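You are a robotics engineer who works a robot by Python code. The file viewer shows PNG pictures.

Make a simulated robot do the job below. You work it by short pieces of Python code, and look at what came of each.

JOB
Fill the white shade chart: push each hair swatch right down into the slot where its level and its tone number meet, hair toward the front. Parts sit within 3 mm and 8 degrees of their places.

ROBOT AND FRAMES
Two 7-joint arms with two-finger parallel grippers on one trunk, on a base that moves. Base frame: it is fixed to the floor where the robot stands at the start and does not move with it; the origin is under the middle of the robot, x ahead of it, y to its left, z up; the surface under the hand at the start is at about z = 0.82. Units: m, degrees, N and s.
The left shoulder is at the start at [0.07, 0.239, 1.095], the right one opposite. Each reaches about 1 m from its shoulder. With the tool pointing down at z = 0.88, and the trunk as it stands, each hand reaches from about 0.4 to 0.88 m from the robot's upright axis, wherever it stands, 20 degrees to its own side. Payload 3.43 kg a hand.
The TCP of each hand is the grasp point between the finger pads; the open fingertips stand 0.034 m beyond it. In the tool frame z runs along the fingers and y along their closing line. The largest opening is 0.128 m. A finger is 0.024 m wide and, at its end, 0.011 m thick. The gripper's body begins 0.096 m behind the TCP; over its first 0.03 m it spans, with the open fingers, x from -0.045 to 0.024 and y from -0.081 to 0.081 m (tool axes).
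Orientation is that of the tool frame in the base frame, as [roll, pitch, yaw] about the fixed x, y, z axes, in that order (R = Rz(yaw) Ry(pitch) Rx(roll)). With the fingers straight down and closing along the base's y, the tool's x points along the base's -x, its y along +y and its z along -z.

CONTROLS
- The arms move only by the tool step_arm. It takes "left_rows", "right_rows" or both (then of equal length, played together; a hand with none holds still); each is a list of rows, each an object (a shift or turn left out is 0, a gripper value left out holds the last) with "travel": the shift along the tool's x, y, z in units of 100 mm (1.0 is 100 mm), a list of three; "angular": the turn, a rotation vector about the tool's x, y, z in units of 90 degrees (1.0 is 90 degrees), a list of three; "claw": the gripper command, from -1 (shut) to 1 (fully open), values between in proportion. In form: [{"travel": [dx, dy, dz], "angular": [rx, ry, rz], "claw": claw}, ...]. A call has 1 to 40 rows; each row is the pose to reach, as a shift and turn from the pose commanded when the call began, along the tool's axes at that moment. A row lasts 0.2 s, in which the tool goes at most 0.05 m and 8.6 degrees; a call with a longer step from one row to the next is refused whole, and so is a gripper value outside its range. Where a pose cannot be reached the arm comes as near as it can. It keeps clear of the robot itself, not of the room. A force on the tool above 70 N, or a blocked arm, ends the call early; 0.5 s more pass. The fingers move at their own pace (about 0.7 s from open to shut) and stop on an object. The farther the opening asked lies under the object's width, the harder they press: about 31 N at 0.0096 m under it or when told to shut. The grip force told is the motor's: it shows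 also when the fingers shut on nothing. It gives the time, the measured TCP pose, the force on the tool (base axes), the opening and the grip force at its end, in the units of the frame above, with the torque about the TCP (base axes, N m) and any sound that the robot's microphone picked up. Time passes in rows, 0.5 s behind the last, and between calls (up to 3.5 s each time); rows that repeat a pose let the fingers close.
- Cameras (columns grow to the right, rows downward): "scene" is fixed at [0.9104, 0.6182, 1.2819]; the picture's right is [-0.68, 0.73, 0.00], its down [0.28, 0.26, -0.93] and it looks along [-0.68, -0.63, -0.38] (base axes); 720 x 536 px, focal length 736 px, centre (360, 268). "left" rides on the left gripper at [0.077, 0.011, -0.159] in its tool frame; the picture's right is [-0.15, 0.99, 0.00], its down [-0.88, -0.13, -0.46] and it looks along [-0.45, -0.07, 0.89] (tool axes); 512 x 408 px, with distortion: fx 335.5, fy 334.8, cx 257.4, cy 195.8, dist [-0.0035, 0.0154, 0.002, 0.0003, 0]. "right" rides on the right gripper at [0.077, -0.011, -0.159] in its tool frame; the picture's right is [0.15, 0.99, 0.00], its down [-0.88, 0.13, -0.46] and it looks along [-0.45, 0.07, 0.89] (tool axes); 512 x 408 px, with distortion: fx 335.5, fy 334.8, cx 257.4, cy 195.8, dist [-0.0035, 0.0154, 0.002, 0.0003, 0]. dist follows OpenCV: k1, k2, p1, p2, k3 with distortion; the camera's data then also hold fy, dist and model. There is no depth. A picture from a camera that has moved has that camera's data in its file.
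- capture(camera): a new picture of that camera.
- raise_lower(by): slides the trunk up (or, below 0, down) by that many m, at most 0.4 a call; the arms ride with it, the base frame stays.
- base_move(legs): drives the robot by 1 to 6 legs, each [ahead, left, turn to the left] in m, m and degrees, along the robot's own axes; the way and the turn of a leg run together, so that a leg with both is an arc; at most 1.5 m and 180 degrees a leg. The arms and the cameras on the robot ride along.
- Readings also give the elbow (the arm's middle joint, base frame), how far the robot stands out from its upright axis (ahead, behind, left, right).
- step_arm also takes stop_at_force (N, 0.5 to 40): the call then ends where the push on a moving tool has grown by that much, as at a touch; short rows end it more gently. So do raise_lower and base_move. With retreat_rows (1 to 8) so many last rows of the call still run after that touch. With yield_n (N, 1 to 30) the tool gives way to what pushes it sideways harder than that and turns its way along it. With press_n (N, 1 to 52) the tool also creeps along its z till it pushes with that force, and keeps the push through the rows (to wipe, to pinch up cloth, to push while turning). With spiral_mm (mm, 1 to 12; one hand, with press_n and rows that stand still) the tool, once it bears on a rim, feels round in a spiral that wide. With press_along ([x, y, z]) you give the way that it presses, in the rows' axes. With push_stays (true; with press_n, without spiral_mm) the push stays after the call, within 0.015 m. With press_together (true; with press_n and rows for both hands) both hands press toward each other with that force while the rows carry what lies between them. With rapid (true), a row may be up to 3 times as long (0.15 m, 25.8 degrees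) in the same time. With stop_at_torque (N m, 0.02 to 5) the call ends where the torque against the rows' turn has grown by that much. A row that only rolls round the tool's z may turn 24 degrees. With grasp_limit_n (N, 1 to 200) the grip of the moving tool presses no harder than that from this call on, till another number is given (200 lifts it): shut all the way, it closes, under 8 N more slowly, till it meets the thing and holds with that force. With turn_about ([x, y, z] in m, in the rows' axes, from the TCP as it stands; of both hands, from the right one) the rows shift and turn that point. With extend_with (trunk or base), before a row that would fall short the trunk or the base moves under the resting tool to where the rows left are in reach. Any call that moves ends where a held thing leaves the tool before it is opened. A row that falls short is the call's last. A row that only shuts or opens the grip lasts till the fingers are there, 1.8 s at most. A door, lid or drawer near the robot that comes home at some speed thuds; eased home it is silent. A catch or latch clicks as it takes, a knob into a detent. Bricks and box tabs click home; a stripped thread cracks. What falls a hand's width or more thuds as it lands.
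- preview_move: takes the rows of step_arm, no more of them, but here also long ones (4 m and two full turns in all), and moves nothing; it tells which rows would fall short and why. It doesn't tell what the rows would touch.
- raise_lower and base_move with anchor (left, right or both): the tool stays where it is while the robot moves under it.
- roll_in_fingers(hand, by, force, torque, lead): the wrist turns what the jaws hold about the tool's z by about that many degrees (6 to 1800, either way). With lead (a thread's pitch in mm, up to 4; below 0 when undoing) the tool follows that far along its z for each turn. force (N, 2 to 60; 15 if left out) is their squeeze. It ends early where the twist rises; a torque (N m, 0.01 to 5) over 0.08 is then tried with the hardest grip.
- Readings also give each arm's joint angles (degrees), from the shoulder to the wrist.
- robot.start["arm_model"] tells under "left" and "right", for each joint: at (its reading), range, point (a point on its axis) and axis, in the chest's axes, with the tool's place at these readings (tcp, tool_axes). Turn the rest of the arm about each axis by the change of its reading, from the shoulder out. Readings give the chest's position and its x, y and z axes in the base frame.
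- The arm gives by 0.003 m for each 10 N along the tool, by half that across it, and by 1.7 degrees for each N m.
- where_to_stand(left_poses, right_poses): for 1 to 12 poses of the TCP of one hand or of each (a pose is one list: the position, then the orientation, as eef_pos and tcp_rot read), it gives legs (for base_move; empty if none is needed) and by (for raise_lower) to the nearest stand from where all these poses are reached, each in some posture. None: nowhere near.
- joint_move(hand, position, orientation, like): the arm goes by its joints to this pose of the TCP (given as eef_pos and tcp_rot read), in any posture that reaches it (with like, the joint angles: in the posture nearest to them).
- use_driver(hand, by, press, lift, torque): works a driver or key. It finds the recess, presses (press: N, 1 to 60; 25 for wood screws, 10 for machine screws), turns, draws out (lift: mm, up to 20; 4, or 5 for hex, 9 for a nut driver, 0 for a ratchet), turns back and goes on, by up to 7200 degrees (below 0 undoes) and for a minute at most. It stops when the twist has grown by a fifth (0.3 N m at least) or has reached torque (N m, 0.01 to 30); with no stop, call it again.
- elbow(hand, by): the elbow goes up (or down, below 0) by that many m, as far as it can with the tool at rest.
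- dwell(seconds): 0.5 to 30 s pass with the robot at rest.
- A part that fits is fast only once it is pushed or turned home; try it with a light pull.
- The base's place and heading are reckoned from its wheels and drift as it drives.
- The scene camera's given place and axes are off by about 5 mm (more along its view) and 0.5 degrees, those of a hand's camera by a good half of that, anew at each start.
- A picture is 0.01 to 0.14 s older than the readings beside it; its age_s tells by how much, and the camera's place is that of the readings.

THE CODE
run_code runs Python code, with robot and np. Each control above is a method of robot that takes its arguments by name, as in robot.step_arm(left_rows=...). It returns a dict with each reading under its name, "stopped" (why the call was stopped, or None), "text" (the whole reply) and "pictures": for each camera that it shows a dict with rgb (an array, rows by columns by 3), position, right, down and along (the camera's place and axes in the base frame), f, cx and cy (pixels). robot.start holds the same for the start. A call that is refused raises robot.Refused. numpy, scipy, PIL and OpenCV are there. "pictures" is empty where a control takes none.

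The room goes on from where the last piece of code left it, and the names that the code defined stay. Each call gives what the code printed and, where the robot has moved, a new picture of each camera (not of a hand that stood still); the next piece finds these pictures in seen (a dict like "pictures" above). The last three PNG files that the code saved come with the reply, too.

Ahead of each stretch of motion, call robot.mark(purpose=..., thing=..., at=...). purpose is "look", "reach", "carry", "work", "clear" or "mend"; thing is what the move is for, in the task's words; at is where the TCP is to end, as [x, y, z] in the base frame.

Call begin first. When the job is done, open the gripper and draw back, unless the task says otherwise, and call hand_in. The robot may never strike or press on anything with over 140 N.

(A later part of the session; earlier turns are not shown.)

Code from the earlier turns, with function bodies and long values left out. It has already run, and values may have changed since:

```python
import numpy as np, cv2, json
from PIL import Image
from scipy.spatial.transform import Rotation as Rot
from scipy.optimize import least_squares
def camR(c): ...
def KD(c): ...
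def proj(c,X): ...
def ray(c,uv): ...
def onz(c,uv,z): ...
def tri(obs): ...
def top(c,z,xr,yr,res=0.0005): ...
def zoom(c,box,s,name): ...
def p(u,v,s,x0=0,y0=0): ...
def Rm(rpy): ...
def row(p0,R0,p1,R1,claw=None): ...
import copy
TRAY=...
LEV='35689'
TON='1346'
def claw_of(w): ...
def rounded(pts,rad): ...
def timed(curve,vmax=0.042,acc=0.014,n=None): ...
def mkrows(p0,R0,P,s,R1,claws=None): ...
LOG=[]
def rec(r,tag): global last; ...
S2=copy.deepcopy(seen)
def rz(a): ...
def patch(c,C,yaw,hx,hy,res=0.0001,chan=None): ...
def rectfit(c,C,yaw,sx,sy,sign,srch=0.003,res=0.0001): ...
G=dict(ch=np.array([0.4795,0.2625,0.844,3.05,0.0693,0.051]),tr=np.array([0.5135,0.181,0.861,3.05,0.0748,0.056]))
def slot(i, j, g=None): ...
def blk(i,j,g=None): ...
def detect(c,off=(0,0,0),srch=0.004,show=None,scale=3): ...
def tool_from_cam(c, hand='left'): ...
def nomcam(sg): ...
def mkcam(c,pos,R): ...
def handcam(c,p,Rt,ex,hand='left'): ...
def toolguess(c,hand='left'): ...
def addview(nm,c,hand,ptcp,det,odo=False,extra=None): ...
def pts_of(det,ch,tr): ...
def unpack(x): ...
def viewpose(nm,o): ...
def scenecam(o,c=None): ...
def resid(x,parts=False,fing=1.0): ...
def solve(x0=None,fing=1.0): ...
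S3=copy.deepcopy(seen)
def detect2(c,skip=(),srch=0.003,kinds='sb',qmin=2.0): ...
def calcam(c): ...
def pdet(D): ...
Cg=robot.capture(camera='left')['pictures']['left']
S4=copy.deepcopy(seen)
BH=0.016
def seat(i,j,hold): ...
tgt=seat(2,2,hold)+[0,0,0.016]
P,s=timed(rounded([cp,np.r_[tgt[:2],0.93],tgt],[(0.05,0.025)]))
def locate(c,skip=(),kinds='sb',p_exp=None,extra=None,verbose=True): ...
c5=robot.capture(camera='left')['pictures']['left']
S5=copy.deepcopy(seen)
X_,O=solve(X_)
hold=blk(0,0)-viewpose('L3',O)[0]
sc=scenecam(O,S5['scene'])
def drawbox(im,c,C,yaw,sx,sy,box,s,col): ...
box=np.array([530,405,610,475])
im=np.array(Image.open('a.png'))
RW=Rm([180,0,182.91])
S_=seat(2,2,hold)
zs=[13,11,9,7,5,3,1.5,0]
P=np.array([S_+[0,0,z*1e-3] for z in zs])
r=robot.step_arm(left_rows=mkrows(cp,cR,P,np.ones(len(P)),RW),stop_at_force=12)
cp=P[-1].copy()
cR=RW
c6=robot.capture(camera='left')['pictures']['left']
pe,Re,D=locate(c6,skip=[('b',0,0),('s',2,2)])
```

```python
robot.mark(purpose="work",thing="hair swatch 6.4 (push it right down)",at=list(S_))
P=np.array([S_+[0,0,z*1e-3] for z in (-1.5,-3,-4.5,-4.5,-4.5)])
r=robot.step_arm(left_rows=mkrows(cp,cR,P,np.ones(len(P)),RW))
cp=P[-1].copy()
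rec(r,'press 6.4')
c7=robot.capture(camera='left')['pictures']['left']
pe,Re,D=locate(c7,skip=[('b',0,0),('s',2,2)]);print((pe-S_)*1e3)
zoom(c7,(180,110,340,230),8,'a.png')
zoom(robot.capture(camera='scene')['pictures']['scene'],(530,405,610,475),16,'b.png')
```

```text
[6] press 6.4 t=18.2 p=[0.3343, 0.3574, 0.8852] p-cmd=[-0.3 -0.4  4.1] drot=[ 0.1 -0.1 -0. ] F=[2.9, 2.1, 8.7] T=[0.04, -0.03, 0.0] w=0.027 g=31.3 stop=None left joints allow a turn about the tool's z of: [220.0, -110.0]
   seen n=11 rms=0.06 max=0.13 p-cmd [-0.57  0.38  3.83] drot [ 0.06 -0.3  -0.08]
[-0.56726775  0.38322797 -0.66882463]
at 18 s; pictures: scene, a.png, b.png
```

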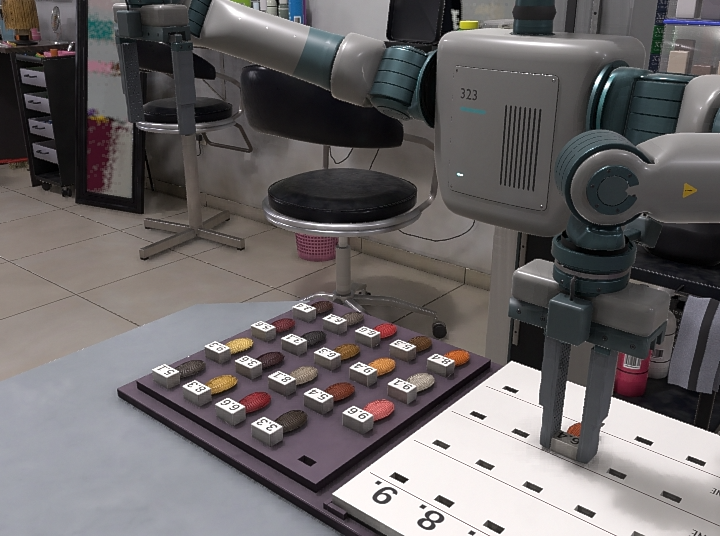

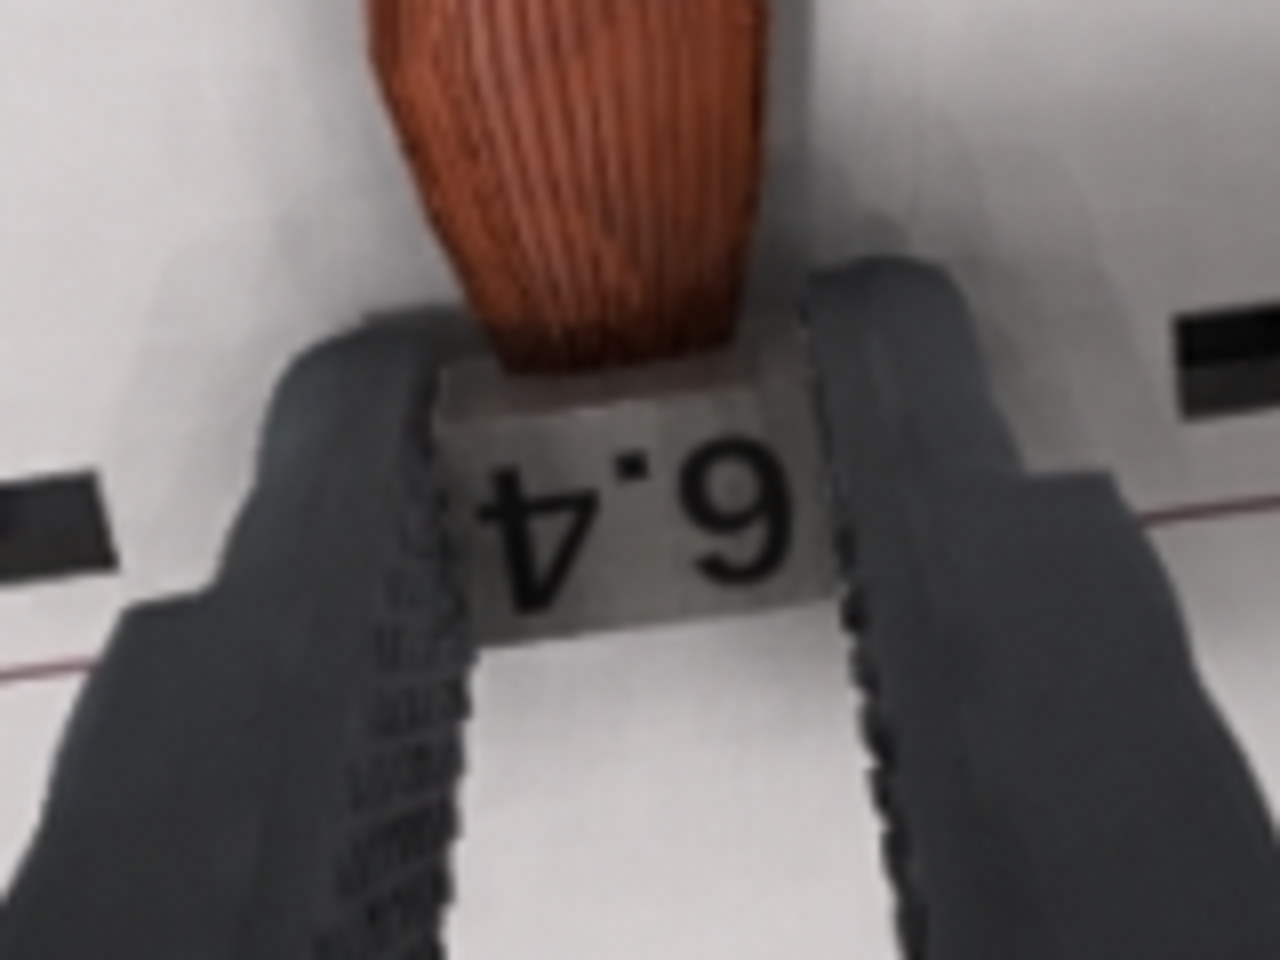

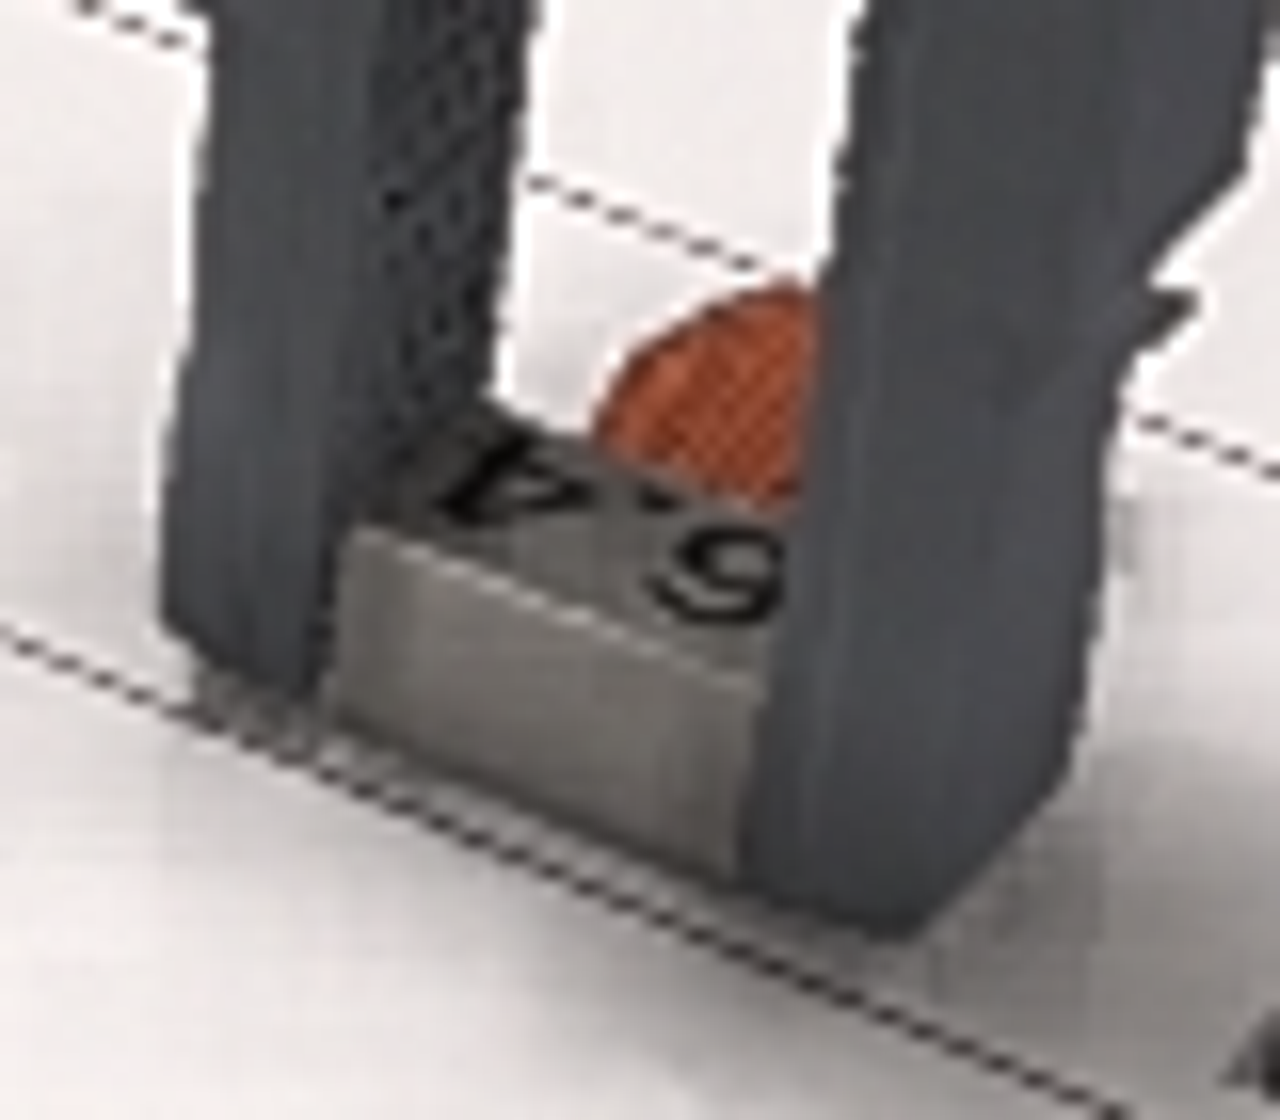

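```python
robot.mark(purpose="work",thing="hair swatch 6.4 (light pull to check the fit)",at=list(S_+[0,0,0.001]))
P=np.array([S_+[0,0,z*1e-3] for z in (-2,0,1,1,1,1)])
r=robot.step_arm(left_rows=mkrows(cp,cR,P,np.ones(len(P)),RW))
cp=P[-1].copy()
rec(r,'pull 6.4')
c8=robot.capture(camera='left')['pictures']['left']
pe,Re,D=locate(c8,skip=[('b',0,0),('s',2,2)]);print((pe-S_)*1e3)
zoom(c8,(180,110,340,230),8,'a.png')
zoom(robot.capture(camera='scene')['pictures']['scene'],(530,405,610,475),16,'b.png')
```

```text
[7] pull 6.4 t=19.5 p=[0.3333, 0.3571, 0.8862] p-cmd=[-1.3 -0.7 -0.4] drot=[ 0.  -0.1 -0. ] F=[4.1, 0.2, -0.2] T=[0.03, -0.13, 0.0] w=0.027 g=31.0 stop=None left joints allow a turn about the tool's z of: [220.0, -110.0]
   seen n=11 rms=0.07 max=0.14 p-cmd [-0.55  0.02  0.04] drot [ 0.   -0.26 -0.1 ]
[-0.54594054  0.0215585   1.04348028]
at 20 s; pictures: scene, a.png, b.png
```

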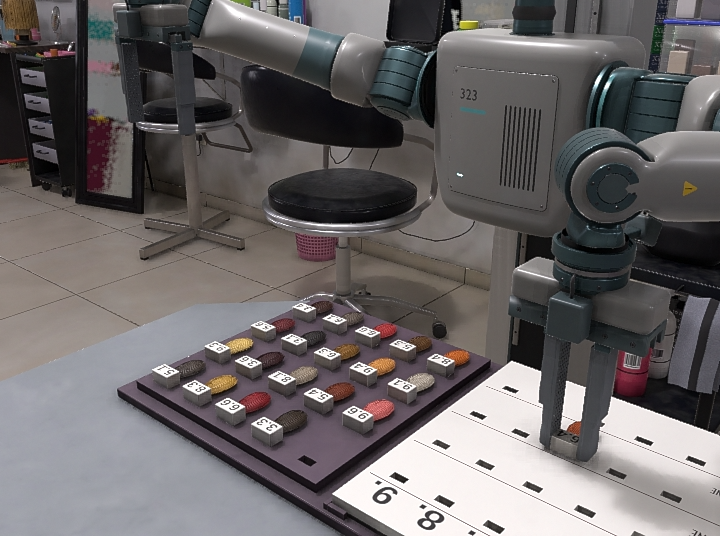

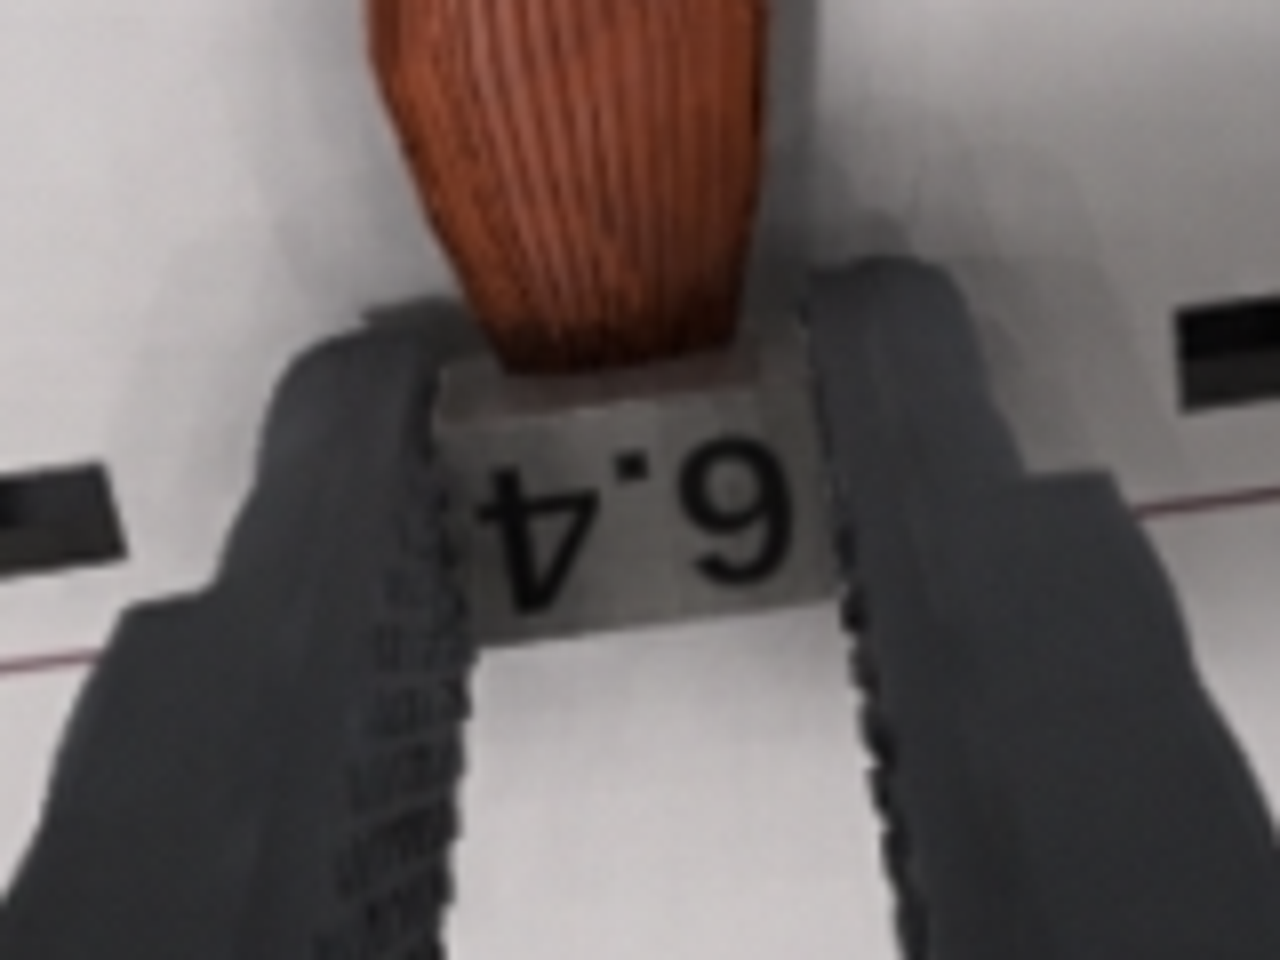

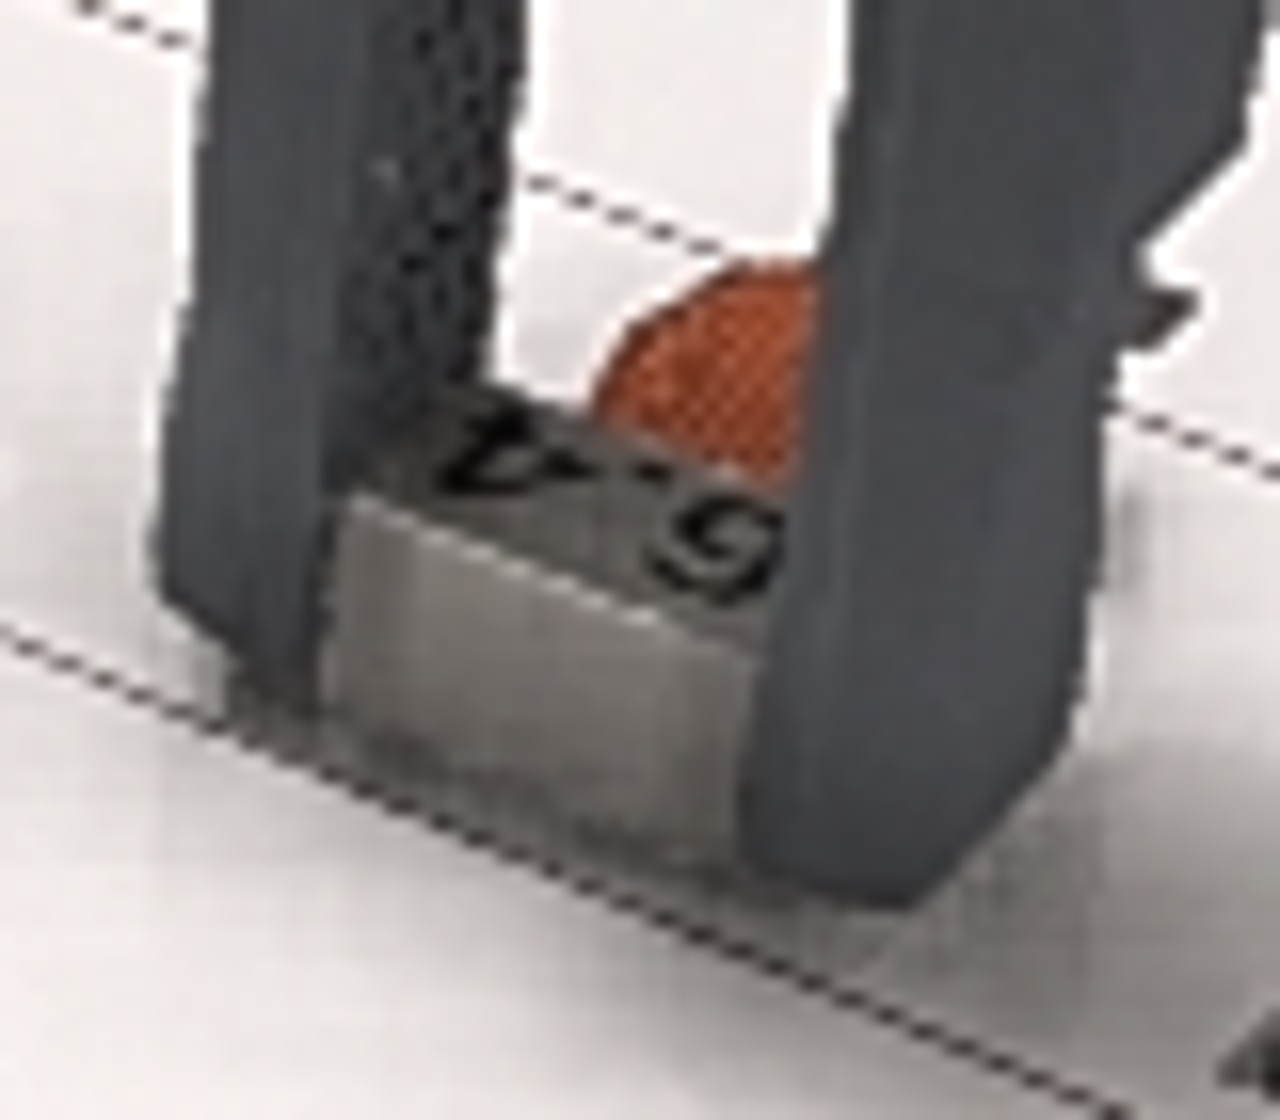

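```python
robot.mark(purpose="work",thing="hair swatch 6.4 (push it right down)",at=list(S_))
P=np.array([S_+[0.0008,0,z*1e-3] for z in (-1,-3.5,-6,-8.5,-8.5,-8.5)])
r=robot.step_arm(left_rows=mkrows(cp,cR,P,np.ones(len(P)),RW))
cp=P[-1].copy()
rec(r,'press2 6.4')
c9=robot.capture(camera='left')['pictures']['left']
pe,Re,D=locate(c9,skip=[('b',0,0),('s',2,2)]);print((pe-S_)*1e3)
zoom(c9,(180,110,340,230),8,'a.png')
zoom(robot.capture(camera='scene')['pictures']['scene'],(530,405,610,475),16,'b.png')
```

```text
[8] press2 6.4 t=20.8 p=[0.3329, 0.3568, 0.8837] p-cmd=[-2.5 -1.   6.6] drot=[-0.   0.1 -0. ] F=[-1.6, 1.3, 16.3] T=[0.01, 0.1, 0.03] w=0.027 g=30.9 stop=None left joints allow a turn about the tool's z of: [220.0, -110.0]
   seen n=11 rms=0.08 max=0.27 p-cmd [-1.11 -0.13  7.74] drot [-0.01 -0.06 -0.09]
[-0.31282156 -0.13333888 -0.76237096]
at 21 s; pictures: scene, a.png, b.png
```

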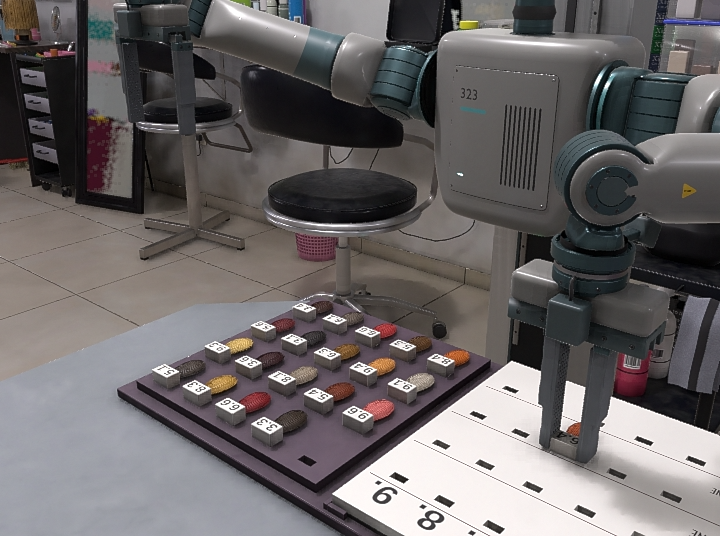

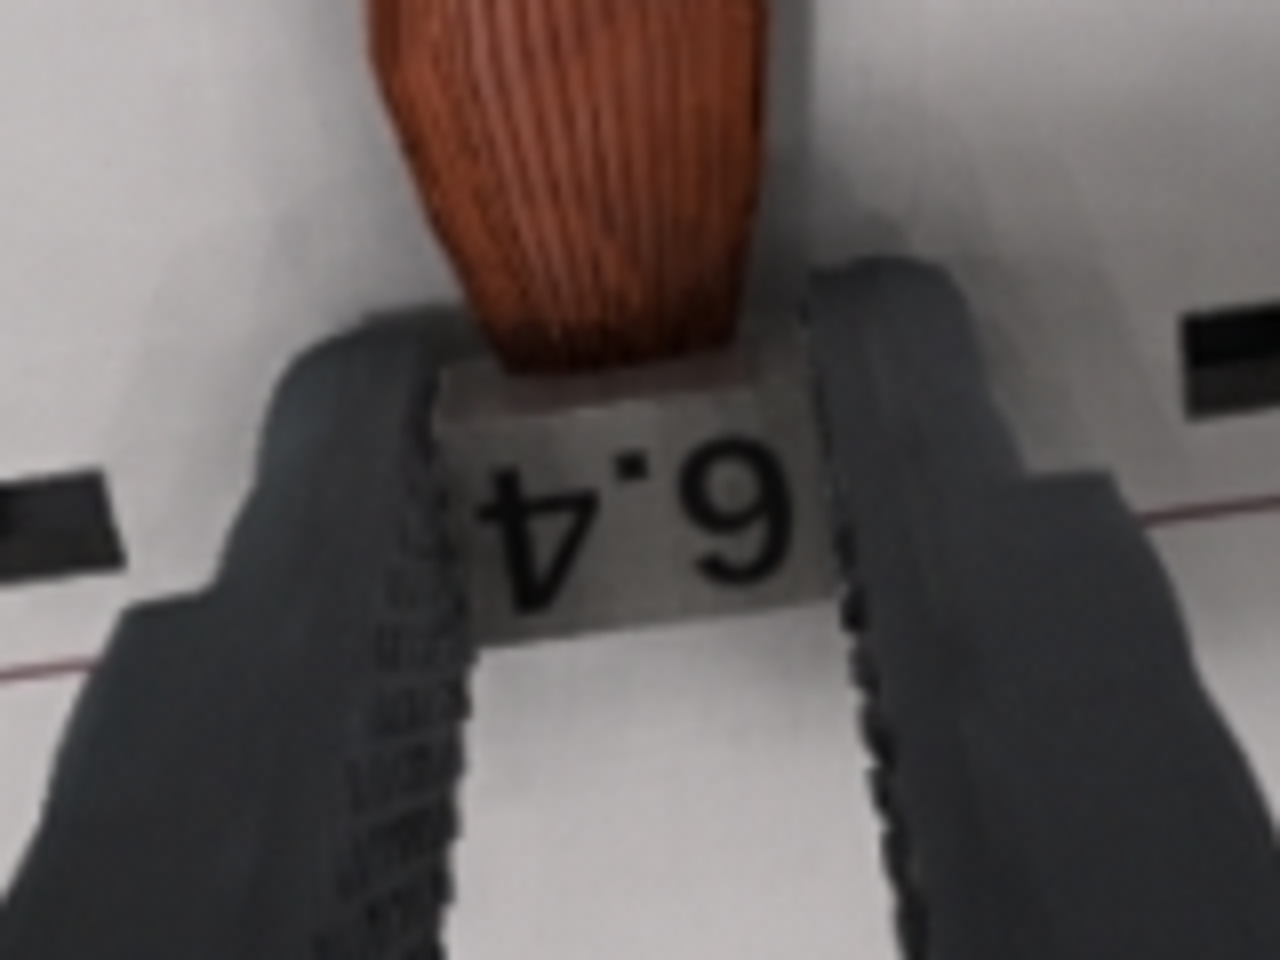

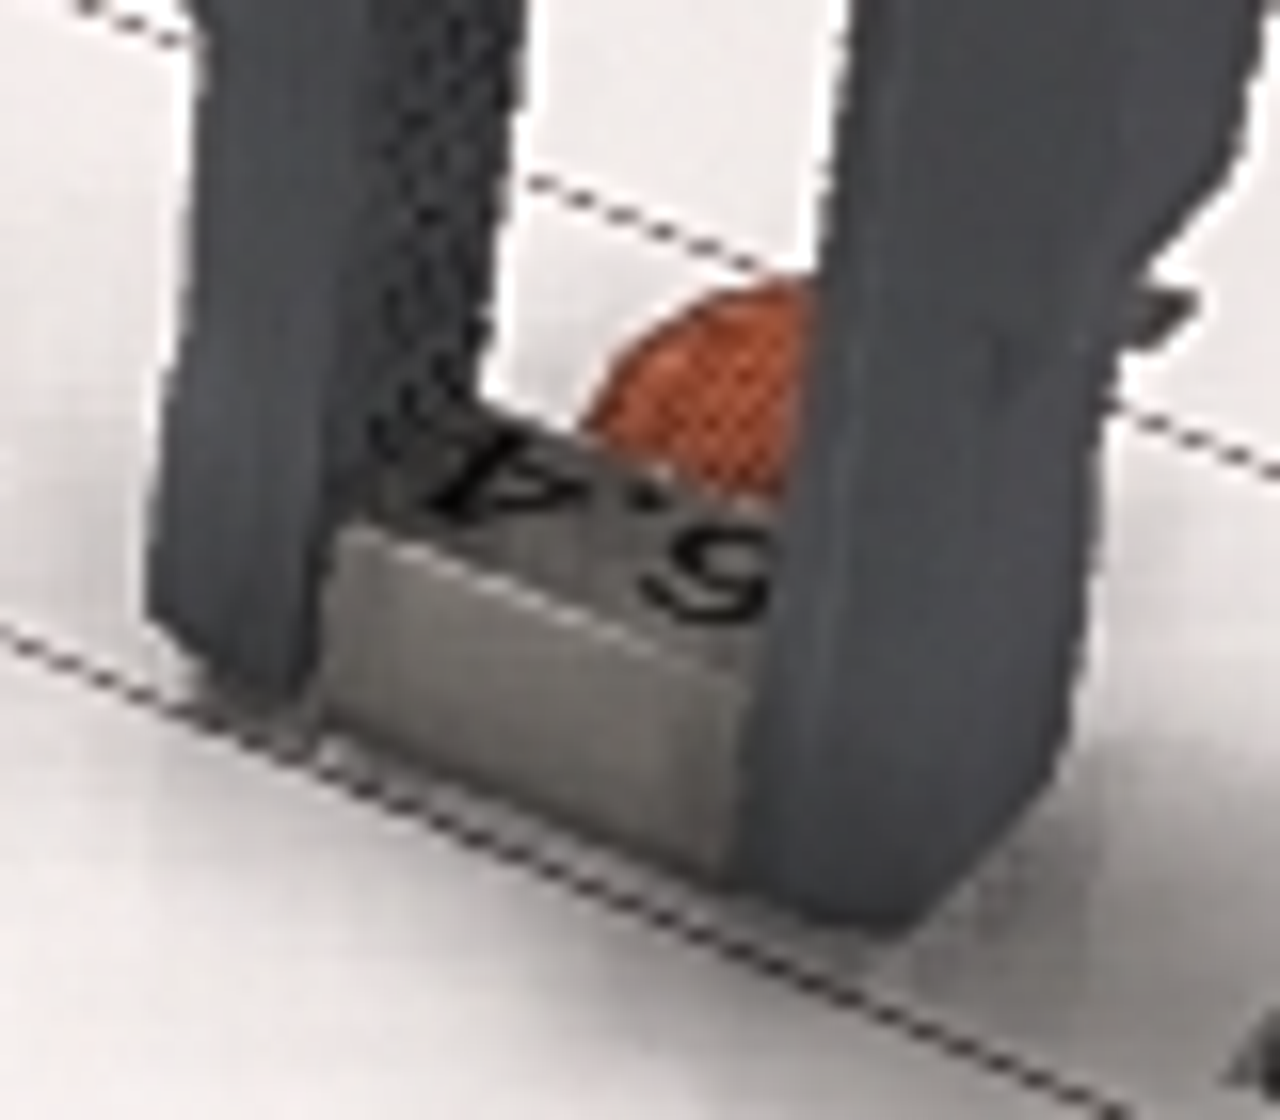

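```python
def loc_rel(c,ref,**k):
    pe,Re,D=locate(c,verbose=False,**k)
    tip=pe+Re@np.array([0,0,0.042])+[0,0,0.042]
    print(np.round((pe-ref)*1e3,2),'peg',np.round((tip-ref)*1e3,2),np.round(np.degrees((Rot.from_matrix(Re)*RW.inv()).as_rotvec()),2),c.get('age_s'))
sk=[('b',0,0),('s',2,2)]
for c in (c5,S5['left'],c6,c7,c8,c9,seen['left']): loc_rel(c,S_,skip=sk)
B0=blk(0,0)
for c in (S2['left'],S3['left'],Cg,S4['left']): loc_rel(c,B0,skip=sk)
```

```text
[ 0.55 -0.48 15.8 ] peg [ 0.53 -0.5  15.8 ] [-0.03  0.04 -0.11] 0.029
[ 0.56 -0.48 15.8 ] peg [ 0.53 -0.5  15.8 ] [-0.03  0.04 -0.11] 0.029
[-0.44  0.52  0.6 ] peg [-0.34  0.48  0.6 ] [-0.05 -0.14 -0.1 ] 0.034
[-0.57  0.38 -0.67] peg [-0.34  0.43 -0.67] [ 0.06 -0.3  -0.08] 0.037
[-0.55  0.02  1.04] peg [-0.35  0.02  1.04] [ 0.   -0.26 -0.1 ] 0.041
[-0.31 -0.13 -0.76] peg [-0.27 -0.14 -0.76] [-0.01 -0.06 -0.09] 0.044
[-0.31 -0.13 -0.76] peg [-0.27 -0.14 -0.76] [-0.01 -0.06 -0.09] 0.044
[-0.08  0.16 78.09] peg [-0.08  0.13 78.09] [-0.05 -0.01 -0.11] 0.022
[-0.77 -0.33 22.02] peg [-0.76 -0.32 22.02] [ 0.02 -0.02 -0.11] 0.023
[-0.33 -0.36 21.81] peg [-0.36 -0.33 21.81] [ 0.04  0.05 -0.11] 0.025
[-0.87 -0.37 62.16] peg [-0.88 -0.38 62.16] [-0.01  0.01 -0.12] 0.024
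at 21 s; pictures: none, as the robot has not moved
```

```python
BH=0.0153; OPEN=0.037
cp=cp-np.array([0.55,-0.48,-0.2])*1e-3
done={'6.4':(2,2)}; taken={(0,0)}; LM={}   # placed labels as landmarks
WHERE={TRAY[i][j]:(i,j) for i in range(4) for j in range(5)}
def slot_of(nm): return TON.index(nm[2]),4-LEV.index(nm[0])
def cap(cam='left'): return robot.capture(camera=cam)['pictures'][cam]
def go(P,claws=None,**k):
    global cp
    P=np.atleast_2d(P)
    r=robot.step_arm(left_rows=mkrows(cp,cR,P,np.ones(len(P)),cR,claws),**k)
    cp=P[-1].copy(); return r
def visible(c,X,half):
    # not behind the gripper body / fingers
    uv=proj(c,X+np.array([[1,1,0],[1,-1,0],[-1,1,0],[-1,-1,0]])*half)
    return all(FM[int(np.clip(v,0,407)),int(np.clip(u,0,511))]==0 for u,v in uv)
FM=np.zeros((408,512),np.uint8)
cv2.fillPoly(FM,[np.array([[0,312],[512,252],[512,408],[0,408]]),np.array([[208,152],[236,149],[240,200],[230,300],[125,300],[182,188]]),np.array([[279,140],[305,138],[335,168],[388,270],[300,285]])],1)
def features(c,kinds):
    D=[]
    occ=set(done.values())
    if 's' in kinds:
        for i in range(4):
            for j in range(5):
                X=slot(i,j)
                if (i,j) in occ:
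                    if (i,j) not in LM: continue
                    X=np.r_[np.mean(LM[(i,j)],0)[:2],G['ch'][2]+BH];a=(0.018,0.028,1);kd='p'
                else: a=(0.009,0.017,-1);kd='s'
                uv=proj(c,X)[0]
                if not(5<uv[0]<507 and 5<uv[1]<400) or not visible(c,X,np.array([a[0]/2,a[1]/2,0])): continue
                d=rectfit(c,X,2.9,*a,0.002)
                if d and d['q']>(1.2 if kd=='p' else 2) and abs(d['sx']-a[0])<0.0009 and abs(d['sy']-a[1])<0.0009:
                    d.update(kind=kd,i=i,j=j,X=X,d=d['C']-X);D.append(d)
    if 'b' in kinds:
        for i in range(4):
            for j in range(5):
                if (i,j) in taken: X=blk(i,j)-[0,0,0.0158];a=(0.009,0.017,-1);kd='t'
                else: X=blk(i,j);a=(0.018,0.028,1);kd='b'
                uv=proj(c,X)[0]
                if not(5<uv[0]<507 and 5<uv[1]<400) or not visible(c,X,np.array([a[0]/2,a[1]/2,0])): continue
                d=rectfit(c,X,2.9,*a,0.002)
                if d and d['q']>(1.2 if kd=='t' else 2) and abs(d['sx']-a[0])<0.0009 and abs(d['sy']-a[1])<0.0009:
                    d.update(kind=kd,i=i,j=j,X=X,d=d['C']-X);D.append(d)
    return D
def loc2(c,kinds,p0_,drop=()):
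    _,Rg=toolguess(c)
    D=[d for d in features(handcam(c,p0_,Rg,O['left']),kinds) if (d['kind'],d['i'],d['j']) not in drop]
    if not D: print('   no features');return p0_.copy(),Rg,D
    Xw=np.array([d['X'] for d in D]);UV=np.array([d['uv'] for d in D])
    sg=np.array([{'s':0.12,'b':0.15,'p':0.2,'t':0.4}[d['kind']] for d in D])[:,None]
    def f(x):
        Rt=Rot.from_rotvec(x[3:]).as_matrix()@Rg
        return np.r_[((proj(handcam(c,p0_+x[:3],Rt,O['left']),Xw)-UV)/sg).ravel(),x[:3]/0.001,x[3:]/np.radians(0.06)]
    s=least_squares(f,np.zeros(6),x_scale='jac',loss='soft_l1',f_scale=1.5)
    e=s.fun[:-6].reshape(-1,2)*sg
    pe=p0_+s.x[:3];Re=Rot.from_rotvec(s.x[3:]).as_matrix()@Rg
    print('   seen',''.join(d['kind'] for d in D),'rms=%.2f max=%.2f'%(np.sqrt((e**2).mean()),np.abs(e).max()),'p-cmd',np.round((pe-cp)*1e3,2),'drot',np.round(np.degrees((Rot.from_matrix(Re)*cR.inv()).as_rotvec()),2))
    return pe,Re,D
ST={}
def release(nm,zseat):
    i,j=slot_of(nm)
    robot.mark(purpose="clear",thing="hair swatch "+nm,at=[float(v) for v in np.r_[cp[:2],zseat]])
    q=np.r_[cp[:2],zseat-0.0003]
    r=go([q,q],claws=[-1,claw_of(OPEN)]);rec(r,'release '+nm)
    done[nm]=(i,j)
    c=cap();pe,Re,D=loc2(c,'s',cp)
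    cc=handcam(c,pe,Re,O['left']);X=slot(i,j)+[0,0,BH]
    d=rectfit(cc,X,2.9,0.018,0.028,1,0.002)
    print('   placed',nm,'off',np.round((d['C']-X)[:2]*1e3,2),'size %.1f %.1f yaw %.1f'%(d['sx']*1e3,d['sy']*1e3,d['yaw']),d['Q'])
    ST.setdefault(nm,{}).update(rel=c,relpose=(pe,Re),placed=d)
    return c
def reach(nm):
    i,j=WHERE[nm];tgt=blk(i,j)+[0,-0.0002,0.022]
    robot.mark(purpose="reach",thing="hair swatch "+nm,at=[float(v) for v in tgt])
    P,s=timed(rounded([cp,np.r_[cp[:2],0.93],np.r_[tgt[:2],0.93],tgt],[(0.026,0.05),(0.05,0.026)]),vmax=0.044,acc=0.008)
    r=go(P);rec(r,'reach '+nm)
    assert r['stopped'] is None and np.linalg.norm(r['left_contact_force'])<4
    c=cap();pe,Re,D=loc2(c,'bs',cp,drop=[('b',i,j)])
    cc=handcam(c,pe,Re,O['left'])
    d=rectfit(cc,blk(i,j),2.9,0.018,0.028,1,0.002)
    h=Re.T@(d['C']-pe)
    print('   block',nm,'off grid',np.round((d['C']-blk(i,j))[:2]*1e3,2),'in tool',np.round(h*1e3,2),'size %.1f %.1f yaw %.1f'%(d['sx']*1e3,d['sy']*1e3,d['yaw']),d['Q'])
    ST.setdefault(nm,{}).update(open=c,h0=h,reacherr=pe-cp,reachcmd=cp.copy())
    return c
c=release('6.4',S_[2]-0.0007)
zoom(c,(180,110,340,230),6,'a.png')
c=reach('3.3')
zoom(c,(180,110,340,230),6,'b.png')
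```

```text
[9] release 6.4 t=21.7 p=[0.3333, 0.357, 0.8855] p-cmd=[-1.6 -1.3  0.9] drot=[-0.   0.1  0.1] F=[-0.8, 0.3, 0.2] T=[0.03, 0.02, -0.01] w=0.0368 g=0.1 stop=None left joints allow a turn about the tool's z of: [220.0, -110.0]
   seen ssssssss rms=0.05 max=0.12 p-cmd [-1.25 -0.76  0.48] drot [-0.01  0.02 -0.1 ]
   placed 6.4 off [-2.47 -0.06] size 19.0 27.7 yaw 3.0 [ 1.8 -0.1  1.1  2.6]
[10] reach 3.3 t=25.7 p=[0.514, 0.124, 0.8803] p-cmd=[-1.1  0.3 -0. ] drot=[0.1 0.1 0.1] F=[0.6, -0.8, -0.4] T=[0.05, -0.03, -0.02] w=0.0368 g=0.2 stop=None left joints allow a turn about the tool's z of: [220.0, -120.0]
   seen tbb rms=0.10 max=0.18 p-cmd [-0.61  0.5  -0.34] drot [ 0.08  0.15 -0.05]
   block 3.3 off grid [-0.17  0.02] in tool [-0.48 -0.33 21.66] size 18.0 27.8 yaw 3.0 [4.9 3.8 2.5 4.3]
at 26 s; pictures: scene, left, a.png, b.png
```

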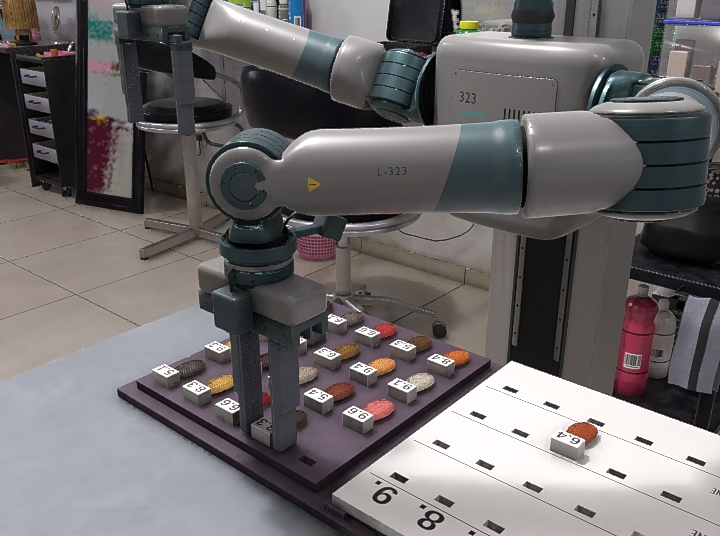

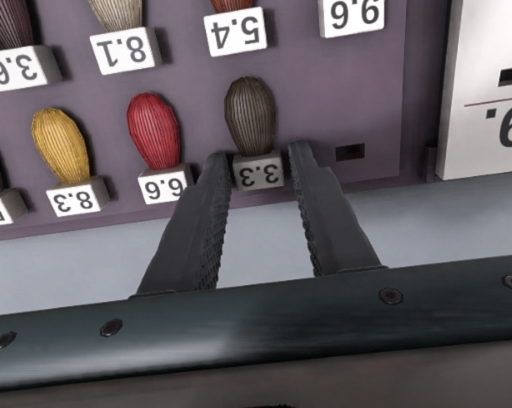

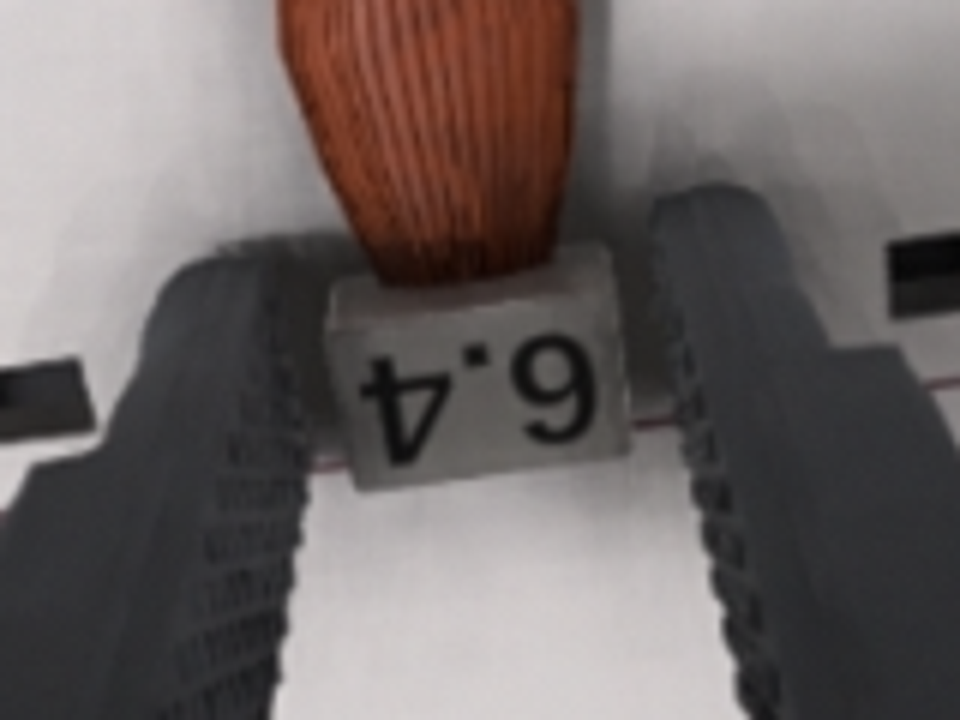

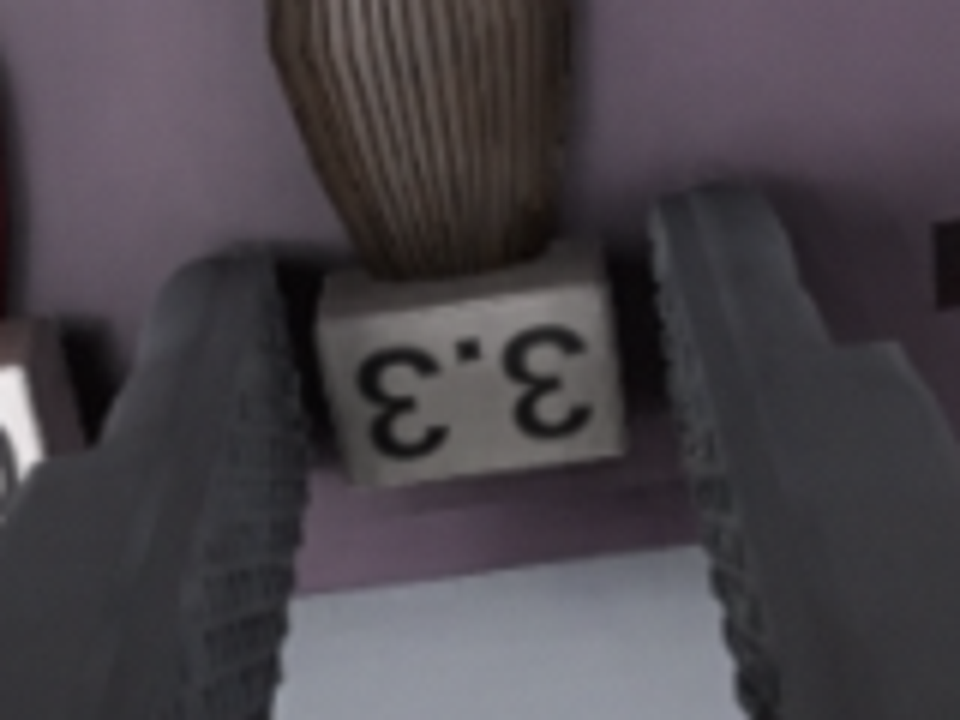

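```python
from scipy.ndimage import gaussian_filter
TP={}
def lg(c): return np.log(c['rgb'].astype(np.float32).mean(2)+12)
def hp(g): return (g-gaussian_filter(g,15)).astype(np.float32)
def mktemplate(nm,cc,C,yaw):
    g,a,b,ok=patch(cc,C,yaw,0.0072,0.0120,chan=lg(cc));TP[nm]=g.copy()
def match(cc,X,nm,srch=0.002,yaw=2.9):
    g,a,b,ok=patch(cc,X,yaw,0.0072+srch,0.0120+srch,chan=lg(cc))
    if not ok.all(): return None
    m=cv2.matchTemplate(g,hp(TP[nm]),cv2.TM_CCOEFF_NORMED)
    i,j=np.unravel_index(m.argmax(),m.shape)
    if i in(0,m.shape[0]-1) or j in(0,m.shape[1]-1): return None
    di=0.5*(m[i-1,j]-m[i+1,j])/(m[i-1,j]-2*m[i,j]+m[i+1,j]);dj=0.5*(m[i,j-1]-m[i,j+1])/(m[i,j-1]-2*m[i,j]+m[i,j+1])
    C=X+rz(yaw)@np.array([(i+di)*1e-4-srch,(j+dj)*1e-4-srch,0])
    return dict(C=C,uv=proj(cc,C)[0],q=float(m.max()))
def toolcam(c): # camera with the tool at the origin, in the work orientation
    return handcam(c,np.zeros(3),RW.as_matrix(),O['left'])
def learn(nm,c,hz=-0.0219):
    cc=toolcam(c);d=rectfit(cc,np.array([0.0003,0.0,hz]),2.9,0.018,0.028,1,0.003)
    mktemplate(nm,cc,d['C'],2.9);ST.setdefault(nm,{})['h']=d['C'];return d
learn('6.4',S3['left'],-0.02202);learn('3.3',ST['3.3']['open'],-0.02166)
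print(ST['6.4']['h']*1e3,ST['3.3']['h']*1e3)
for c in (S3['left'],Cg,S4['left'],c5,c6,c7,c9,ST['6.4']['rel']):
    d=match(toolcam(c),ST['6.4']['h'],'6.4');print(np.round(d['C']*1e3,2),round(d['q'],2))
def measure_placed(nm,c,pe,Re):
    i,j=slot_of(nm);X=slot(i,j)+[0,0,BH]
    d=match(handcam(c,pe,Re,O['left']),X,nm,0.003)
    print('   placed',nm,'off',np.round((d['C']-X)[:2]*1e3,2),'q %.2f'%d['q'])
    LM[(i,j)]=[d['C']];return d
measure_placed('6.4',ST['6.4']['rel'],*ST['6.4']['relpose'])
def features(c,kinds):
    D=[];occ={v:k for k,v in done.items()}
    def try_(kd,i,j,X,a):
        uv=proj(c,X)[0]
        if not(5<uv[0]<507 and 5<uv[1]<400) or not visible(c,X,np.array([a[0]/2,a[1]/2,0])): return
        if kd=='p':
            d=match(c,X,occ[(i,j)]);good=d is not None and d['q']>0.7
        else:
            d=rectfit(c,X,2.9,*a,0.002)
            good=d is not None and d['q']>(1.2 if kd=='t' else 2) and abs(d['sx']-a[0])<0.0009 and abs(d['sy']-a[1])<0.0009
        if good: d.update(kind=kd,i=i,j=j,X=X,d=d['C']-X);D.append(d)
    for i in range(4):
        for j in range(5):
            if 's' in kinds:
                if (i,j) not in occ: try_('s',i,j,slot(i,j),(0.009,0.017,-1))
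                elif (i,j) in LM: try_('p',i,j,np.r_[np.mean(LM[(i,j)],0)[:2],G['ch'][2]+BH],(0.014,0.024,1))
            if 'b' in kinds:
                if (i,j) in taken: try_('t',i,j,blk(i,j)-[0,0,0.0156],(0.009,0.017,-1))
                else: try_('b',i,j,blk(i,j),(0.018,0.028,1))
    return D
HOV=0.012
def carry(nm,bias=(0,0)):
    i,j=slot_of(nm);h=ST[nm]['h']
    r=robot.step_arm(left_rows=[{'claw':-1}]);rec(r,'close '+nm)
    assert 0.0255<r['left_grip_width']<0.0285 and r['left_finger_force']>20
    d=match(toolcam(cap()),h,nm);h=d['C'];print('   held',np.round(h*1e3,2),'q %.2f'%d['q'])
    hh=np.array([h[0],0.0002,h[2]])
    S=slot(i,j)+[0,0,BH]-hh
    robot.mark(purpose="carry",thing="hair swatch "+nm,at=[float(v) for v in S])
    tgt=S+[bias[0],bias[1],HOV]
    P,s=timed(rounded([cp,np.r_[cp[:2],0.938],np.r_[tgt[:2],0.938],tgt],[(0.032,0.055),(0.055,0.026)]),vmax=0.044,acc=0.007)
    r=go(P);rec(r,'above '+nm);taken.add(WHERE[nm])
    assert r['stopped'] is None and np.linalg.norm(r['left_contact_force'])<4 and 0.0255<r['left_grip_width']<0.0285
    return hoverfix(nm)
def hoverfix(nm):
    i,j=slot_of(nm);h=ST[nm]['h']
    c=cap();pe,Re,D=loc2(c,'s',cp,drop=[('s',i,j)])
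    d=match(toolcam(c),h,nm);h=d['C']
    peg=pe+Re@(RW.inv().apply(h)+[0,0,0.024]);err=peg-slot(i,j)
    print('   held',np.round(h*1e3,2),'q %.2f'%d['q'],'peg-slot',np.round(err*1e3,2))
    ST[nm].update(hov=c,hovpose=(pe,Re),hovcmd=cp.copy(),hh=h,err=err,D=D,zseat=slot(i,j)[2]+BH-h[2])
    return c
c=carry('3.3')
```

```text
[  0.69075707   0.38554226 -22.02      ] [  0.49858585  -0.30642937 -21.66      ]
[  0.72   0.39 -22.02] 0.86
[  0.66   0.2  -22.02] 0.8
[  0.67   0.2  -22.02] 0.76
[  0.64   0.21 -22.02] 0.78
[  0.64   0.21 -22.02] 0.81
[  0.64   0.22 -22.02] 0.82
[  0.64   0.21 -22.02] 0.82
[  1.26   0.38 -22.02] 0.87
   placed 6.4 off [-0.42 -0.25] q 0.87
[11] close 3.3 t=26.2 p=[0.5145, 0.124, 0.8804] p-cmd=[-0.6  0.3  0.1] drot=[0.1 0.1 0.1] F=[-0.9, 0.3, 0.2] T=[-0.02, -0.02, -0.01] w=0.0269 g=31.5 stop=None left joints allow a turn about the tool's z of: [220.0, -120.0]
   held [  0.45   0.17 -21.66] q 0.81
[12] above 3.3 t=30.6 p=[0.3966, 0.461, 0.8976] p-cmd=[-1.1 -0.3  1.1] drot=[0.1 0.1 0.1] F=[0.0, 0.3, -0.8] T=[0.03, -0.01, 0.01] w=0.0269 g=30.9 stop=None left joints allow a turn about the tool's z of: [200.0, -140.0]
   seen sssspss rms=0.37 max=1.24 p-cmd [-1.13 -0.24  0.17] drot [ 0.03  0.09 -0.09]
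   held [  0.45   0.16 -21.66] q 0.86 peg-slot [-1.2  -0.25  3.47]
at 31 s; pictures: scene, left
```

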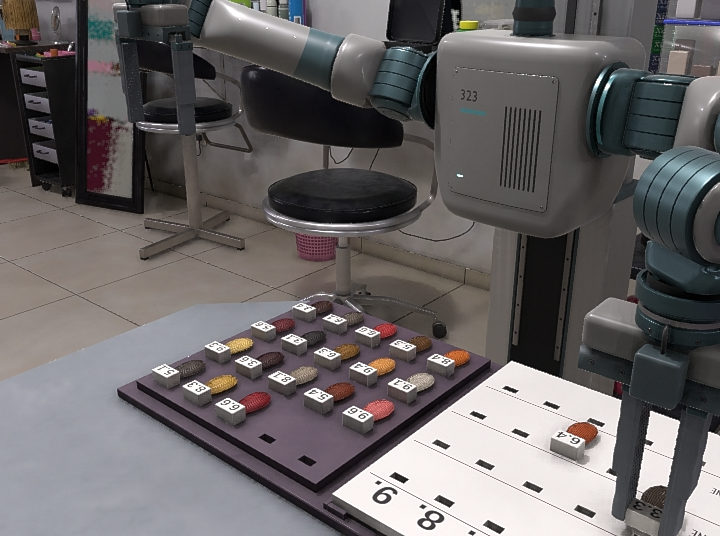

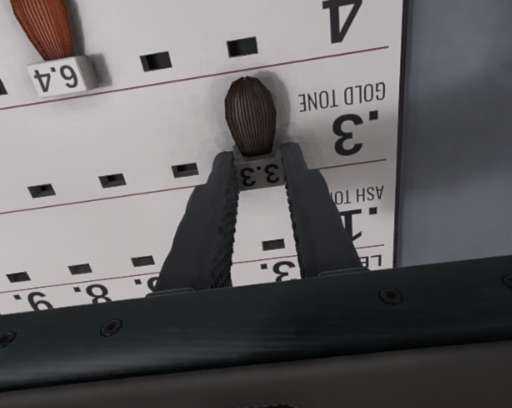

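```python
nm='3.3';c=ST[nm]['hov']
pe,Re,D=loc2(c,'s',cp,drop=[('s',1,4),('p',2,2)])
cc=handcam(c,pe,Re,O['left'])
for d in ST[nm]['D']: print(d['kind'],d['i'],d['j'],np.round(proj(cc,d['X'])[0]-d['uv'],2))
d1=match(cc,slot(2,2)+[0,0,BH],'6.4')
c0=handcam(ST['6.4']['rel'],*ST['6.4']['relpose'],O['left']);d0=match(c0,slot(2,2)+[0,0,BH],'6.4')
sc=scenecam(O,seen['scene']);d2=match(sc,slot(2,2)+[0,0,BH],'6.4',0.003);print(d2)
for ob in ([(cc,d1['uv']),(c0,d0['uv'])],[(sc,d2['uv']),(c0,d0['uv'])],[(sc,d2['uv']),(cc,d1['uv']),(c0,d0['uv'])]):
    X,e=tri(ob);print(np.round((X-slot(2,2))*1e3,2),e)
zoom(seen['scene'],(530,405,610,475),14,'a.png');zoom(c,(0,0,140,110),8,'b.png')
```

```text
seen ssssss rms=0.03 max=0.05 p-cmd [-1.15 -0.24  0.26] drot [ 0.05  0.1  -0.09]
s 0 1 [ 0.05 -0.01]
s 0 4 [0.04 0.04]
s 1 1 [-0.02 -0.01]
s 1 2 [ 0.01 -0.01]
p 2 2 [1.33 0.66]
s 2 3 [-0.01 -0.04]
s 2 4 [-0.05  0.03]
{'C': array([0.3327392 , 0.357259  , 0.86286246]), 'uv': array([568.1195003 , 437.32891804]), 'q': 0.8077784776687622}
[-0.89 -0.22 16.36] [array([-0.,  0.]), array([ 0., -0.])]
[-0.95 -0.18 16.5 ] [array([-0., -0.]), array([ 0.1, -0. ])]
[-0.93 -0.17 16.49] [array([-0.,  0.]), array([-0.1, -0.1]), array([0.1, 0. ])]
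at 31 s; pictures: a.png, b.png
```

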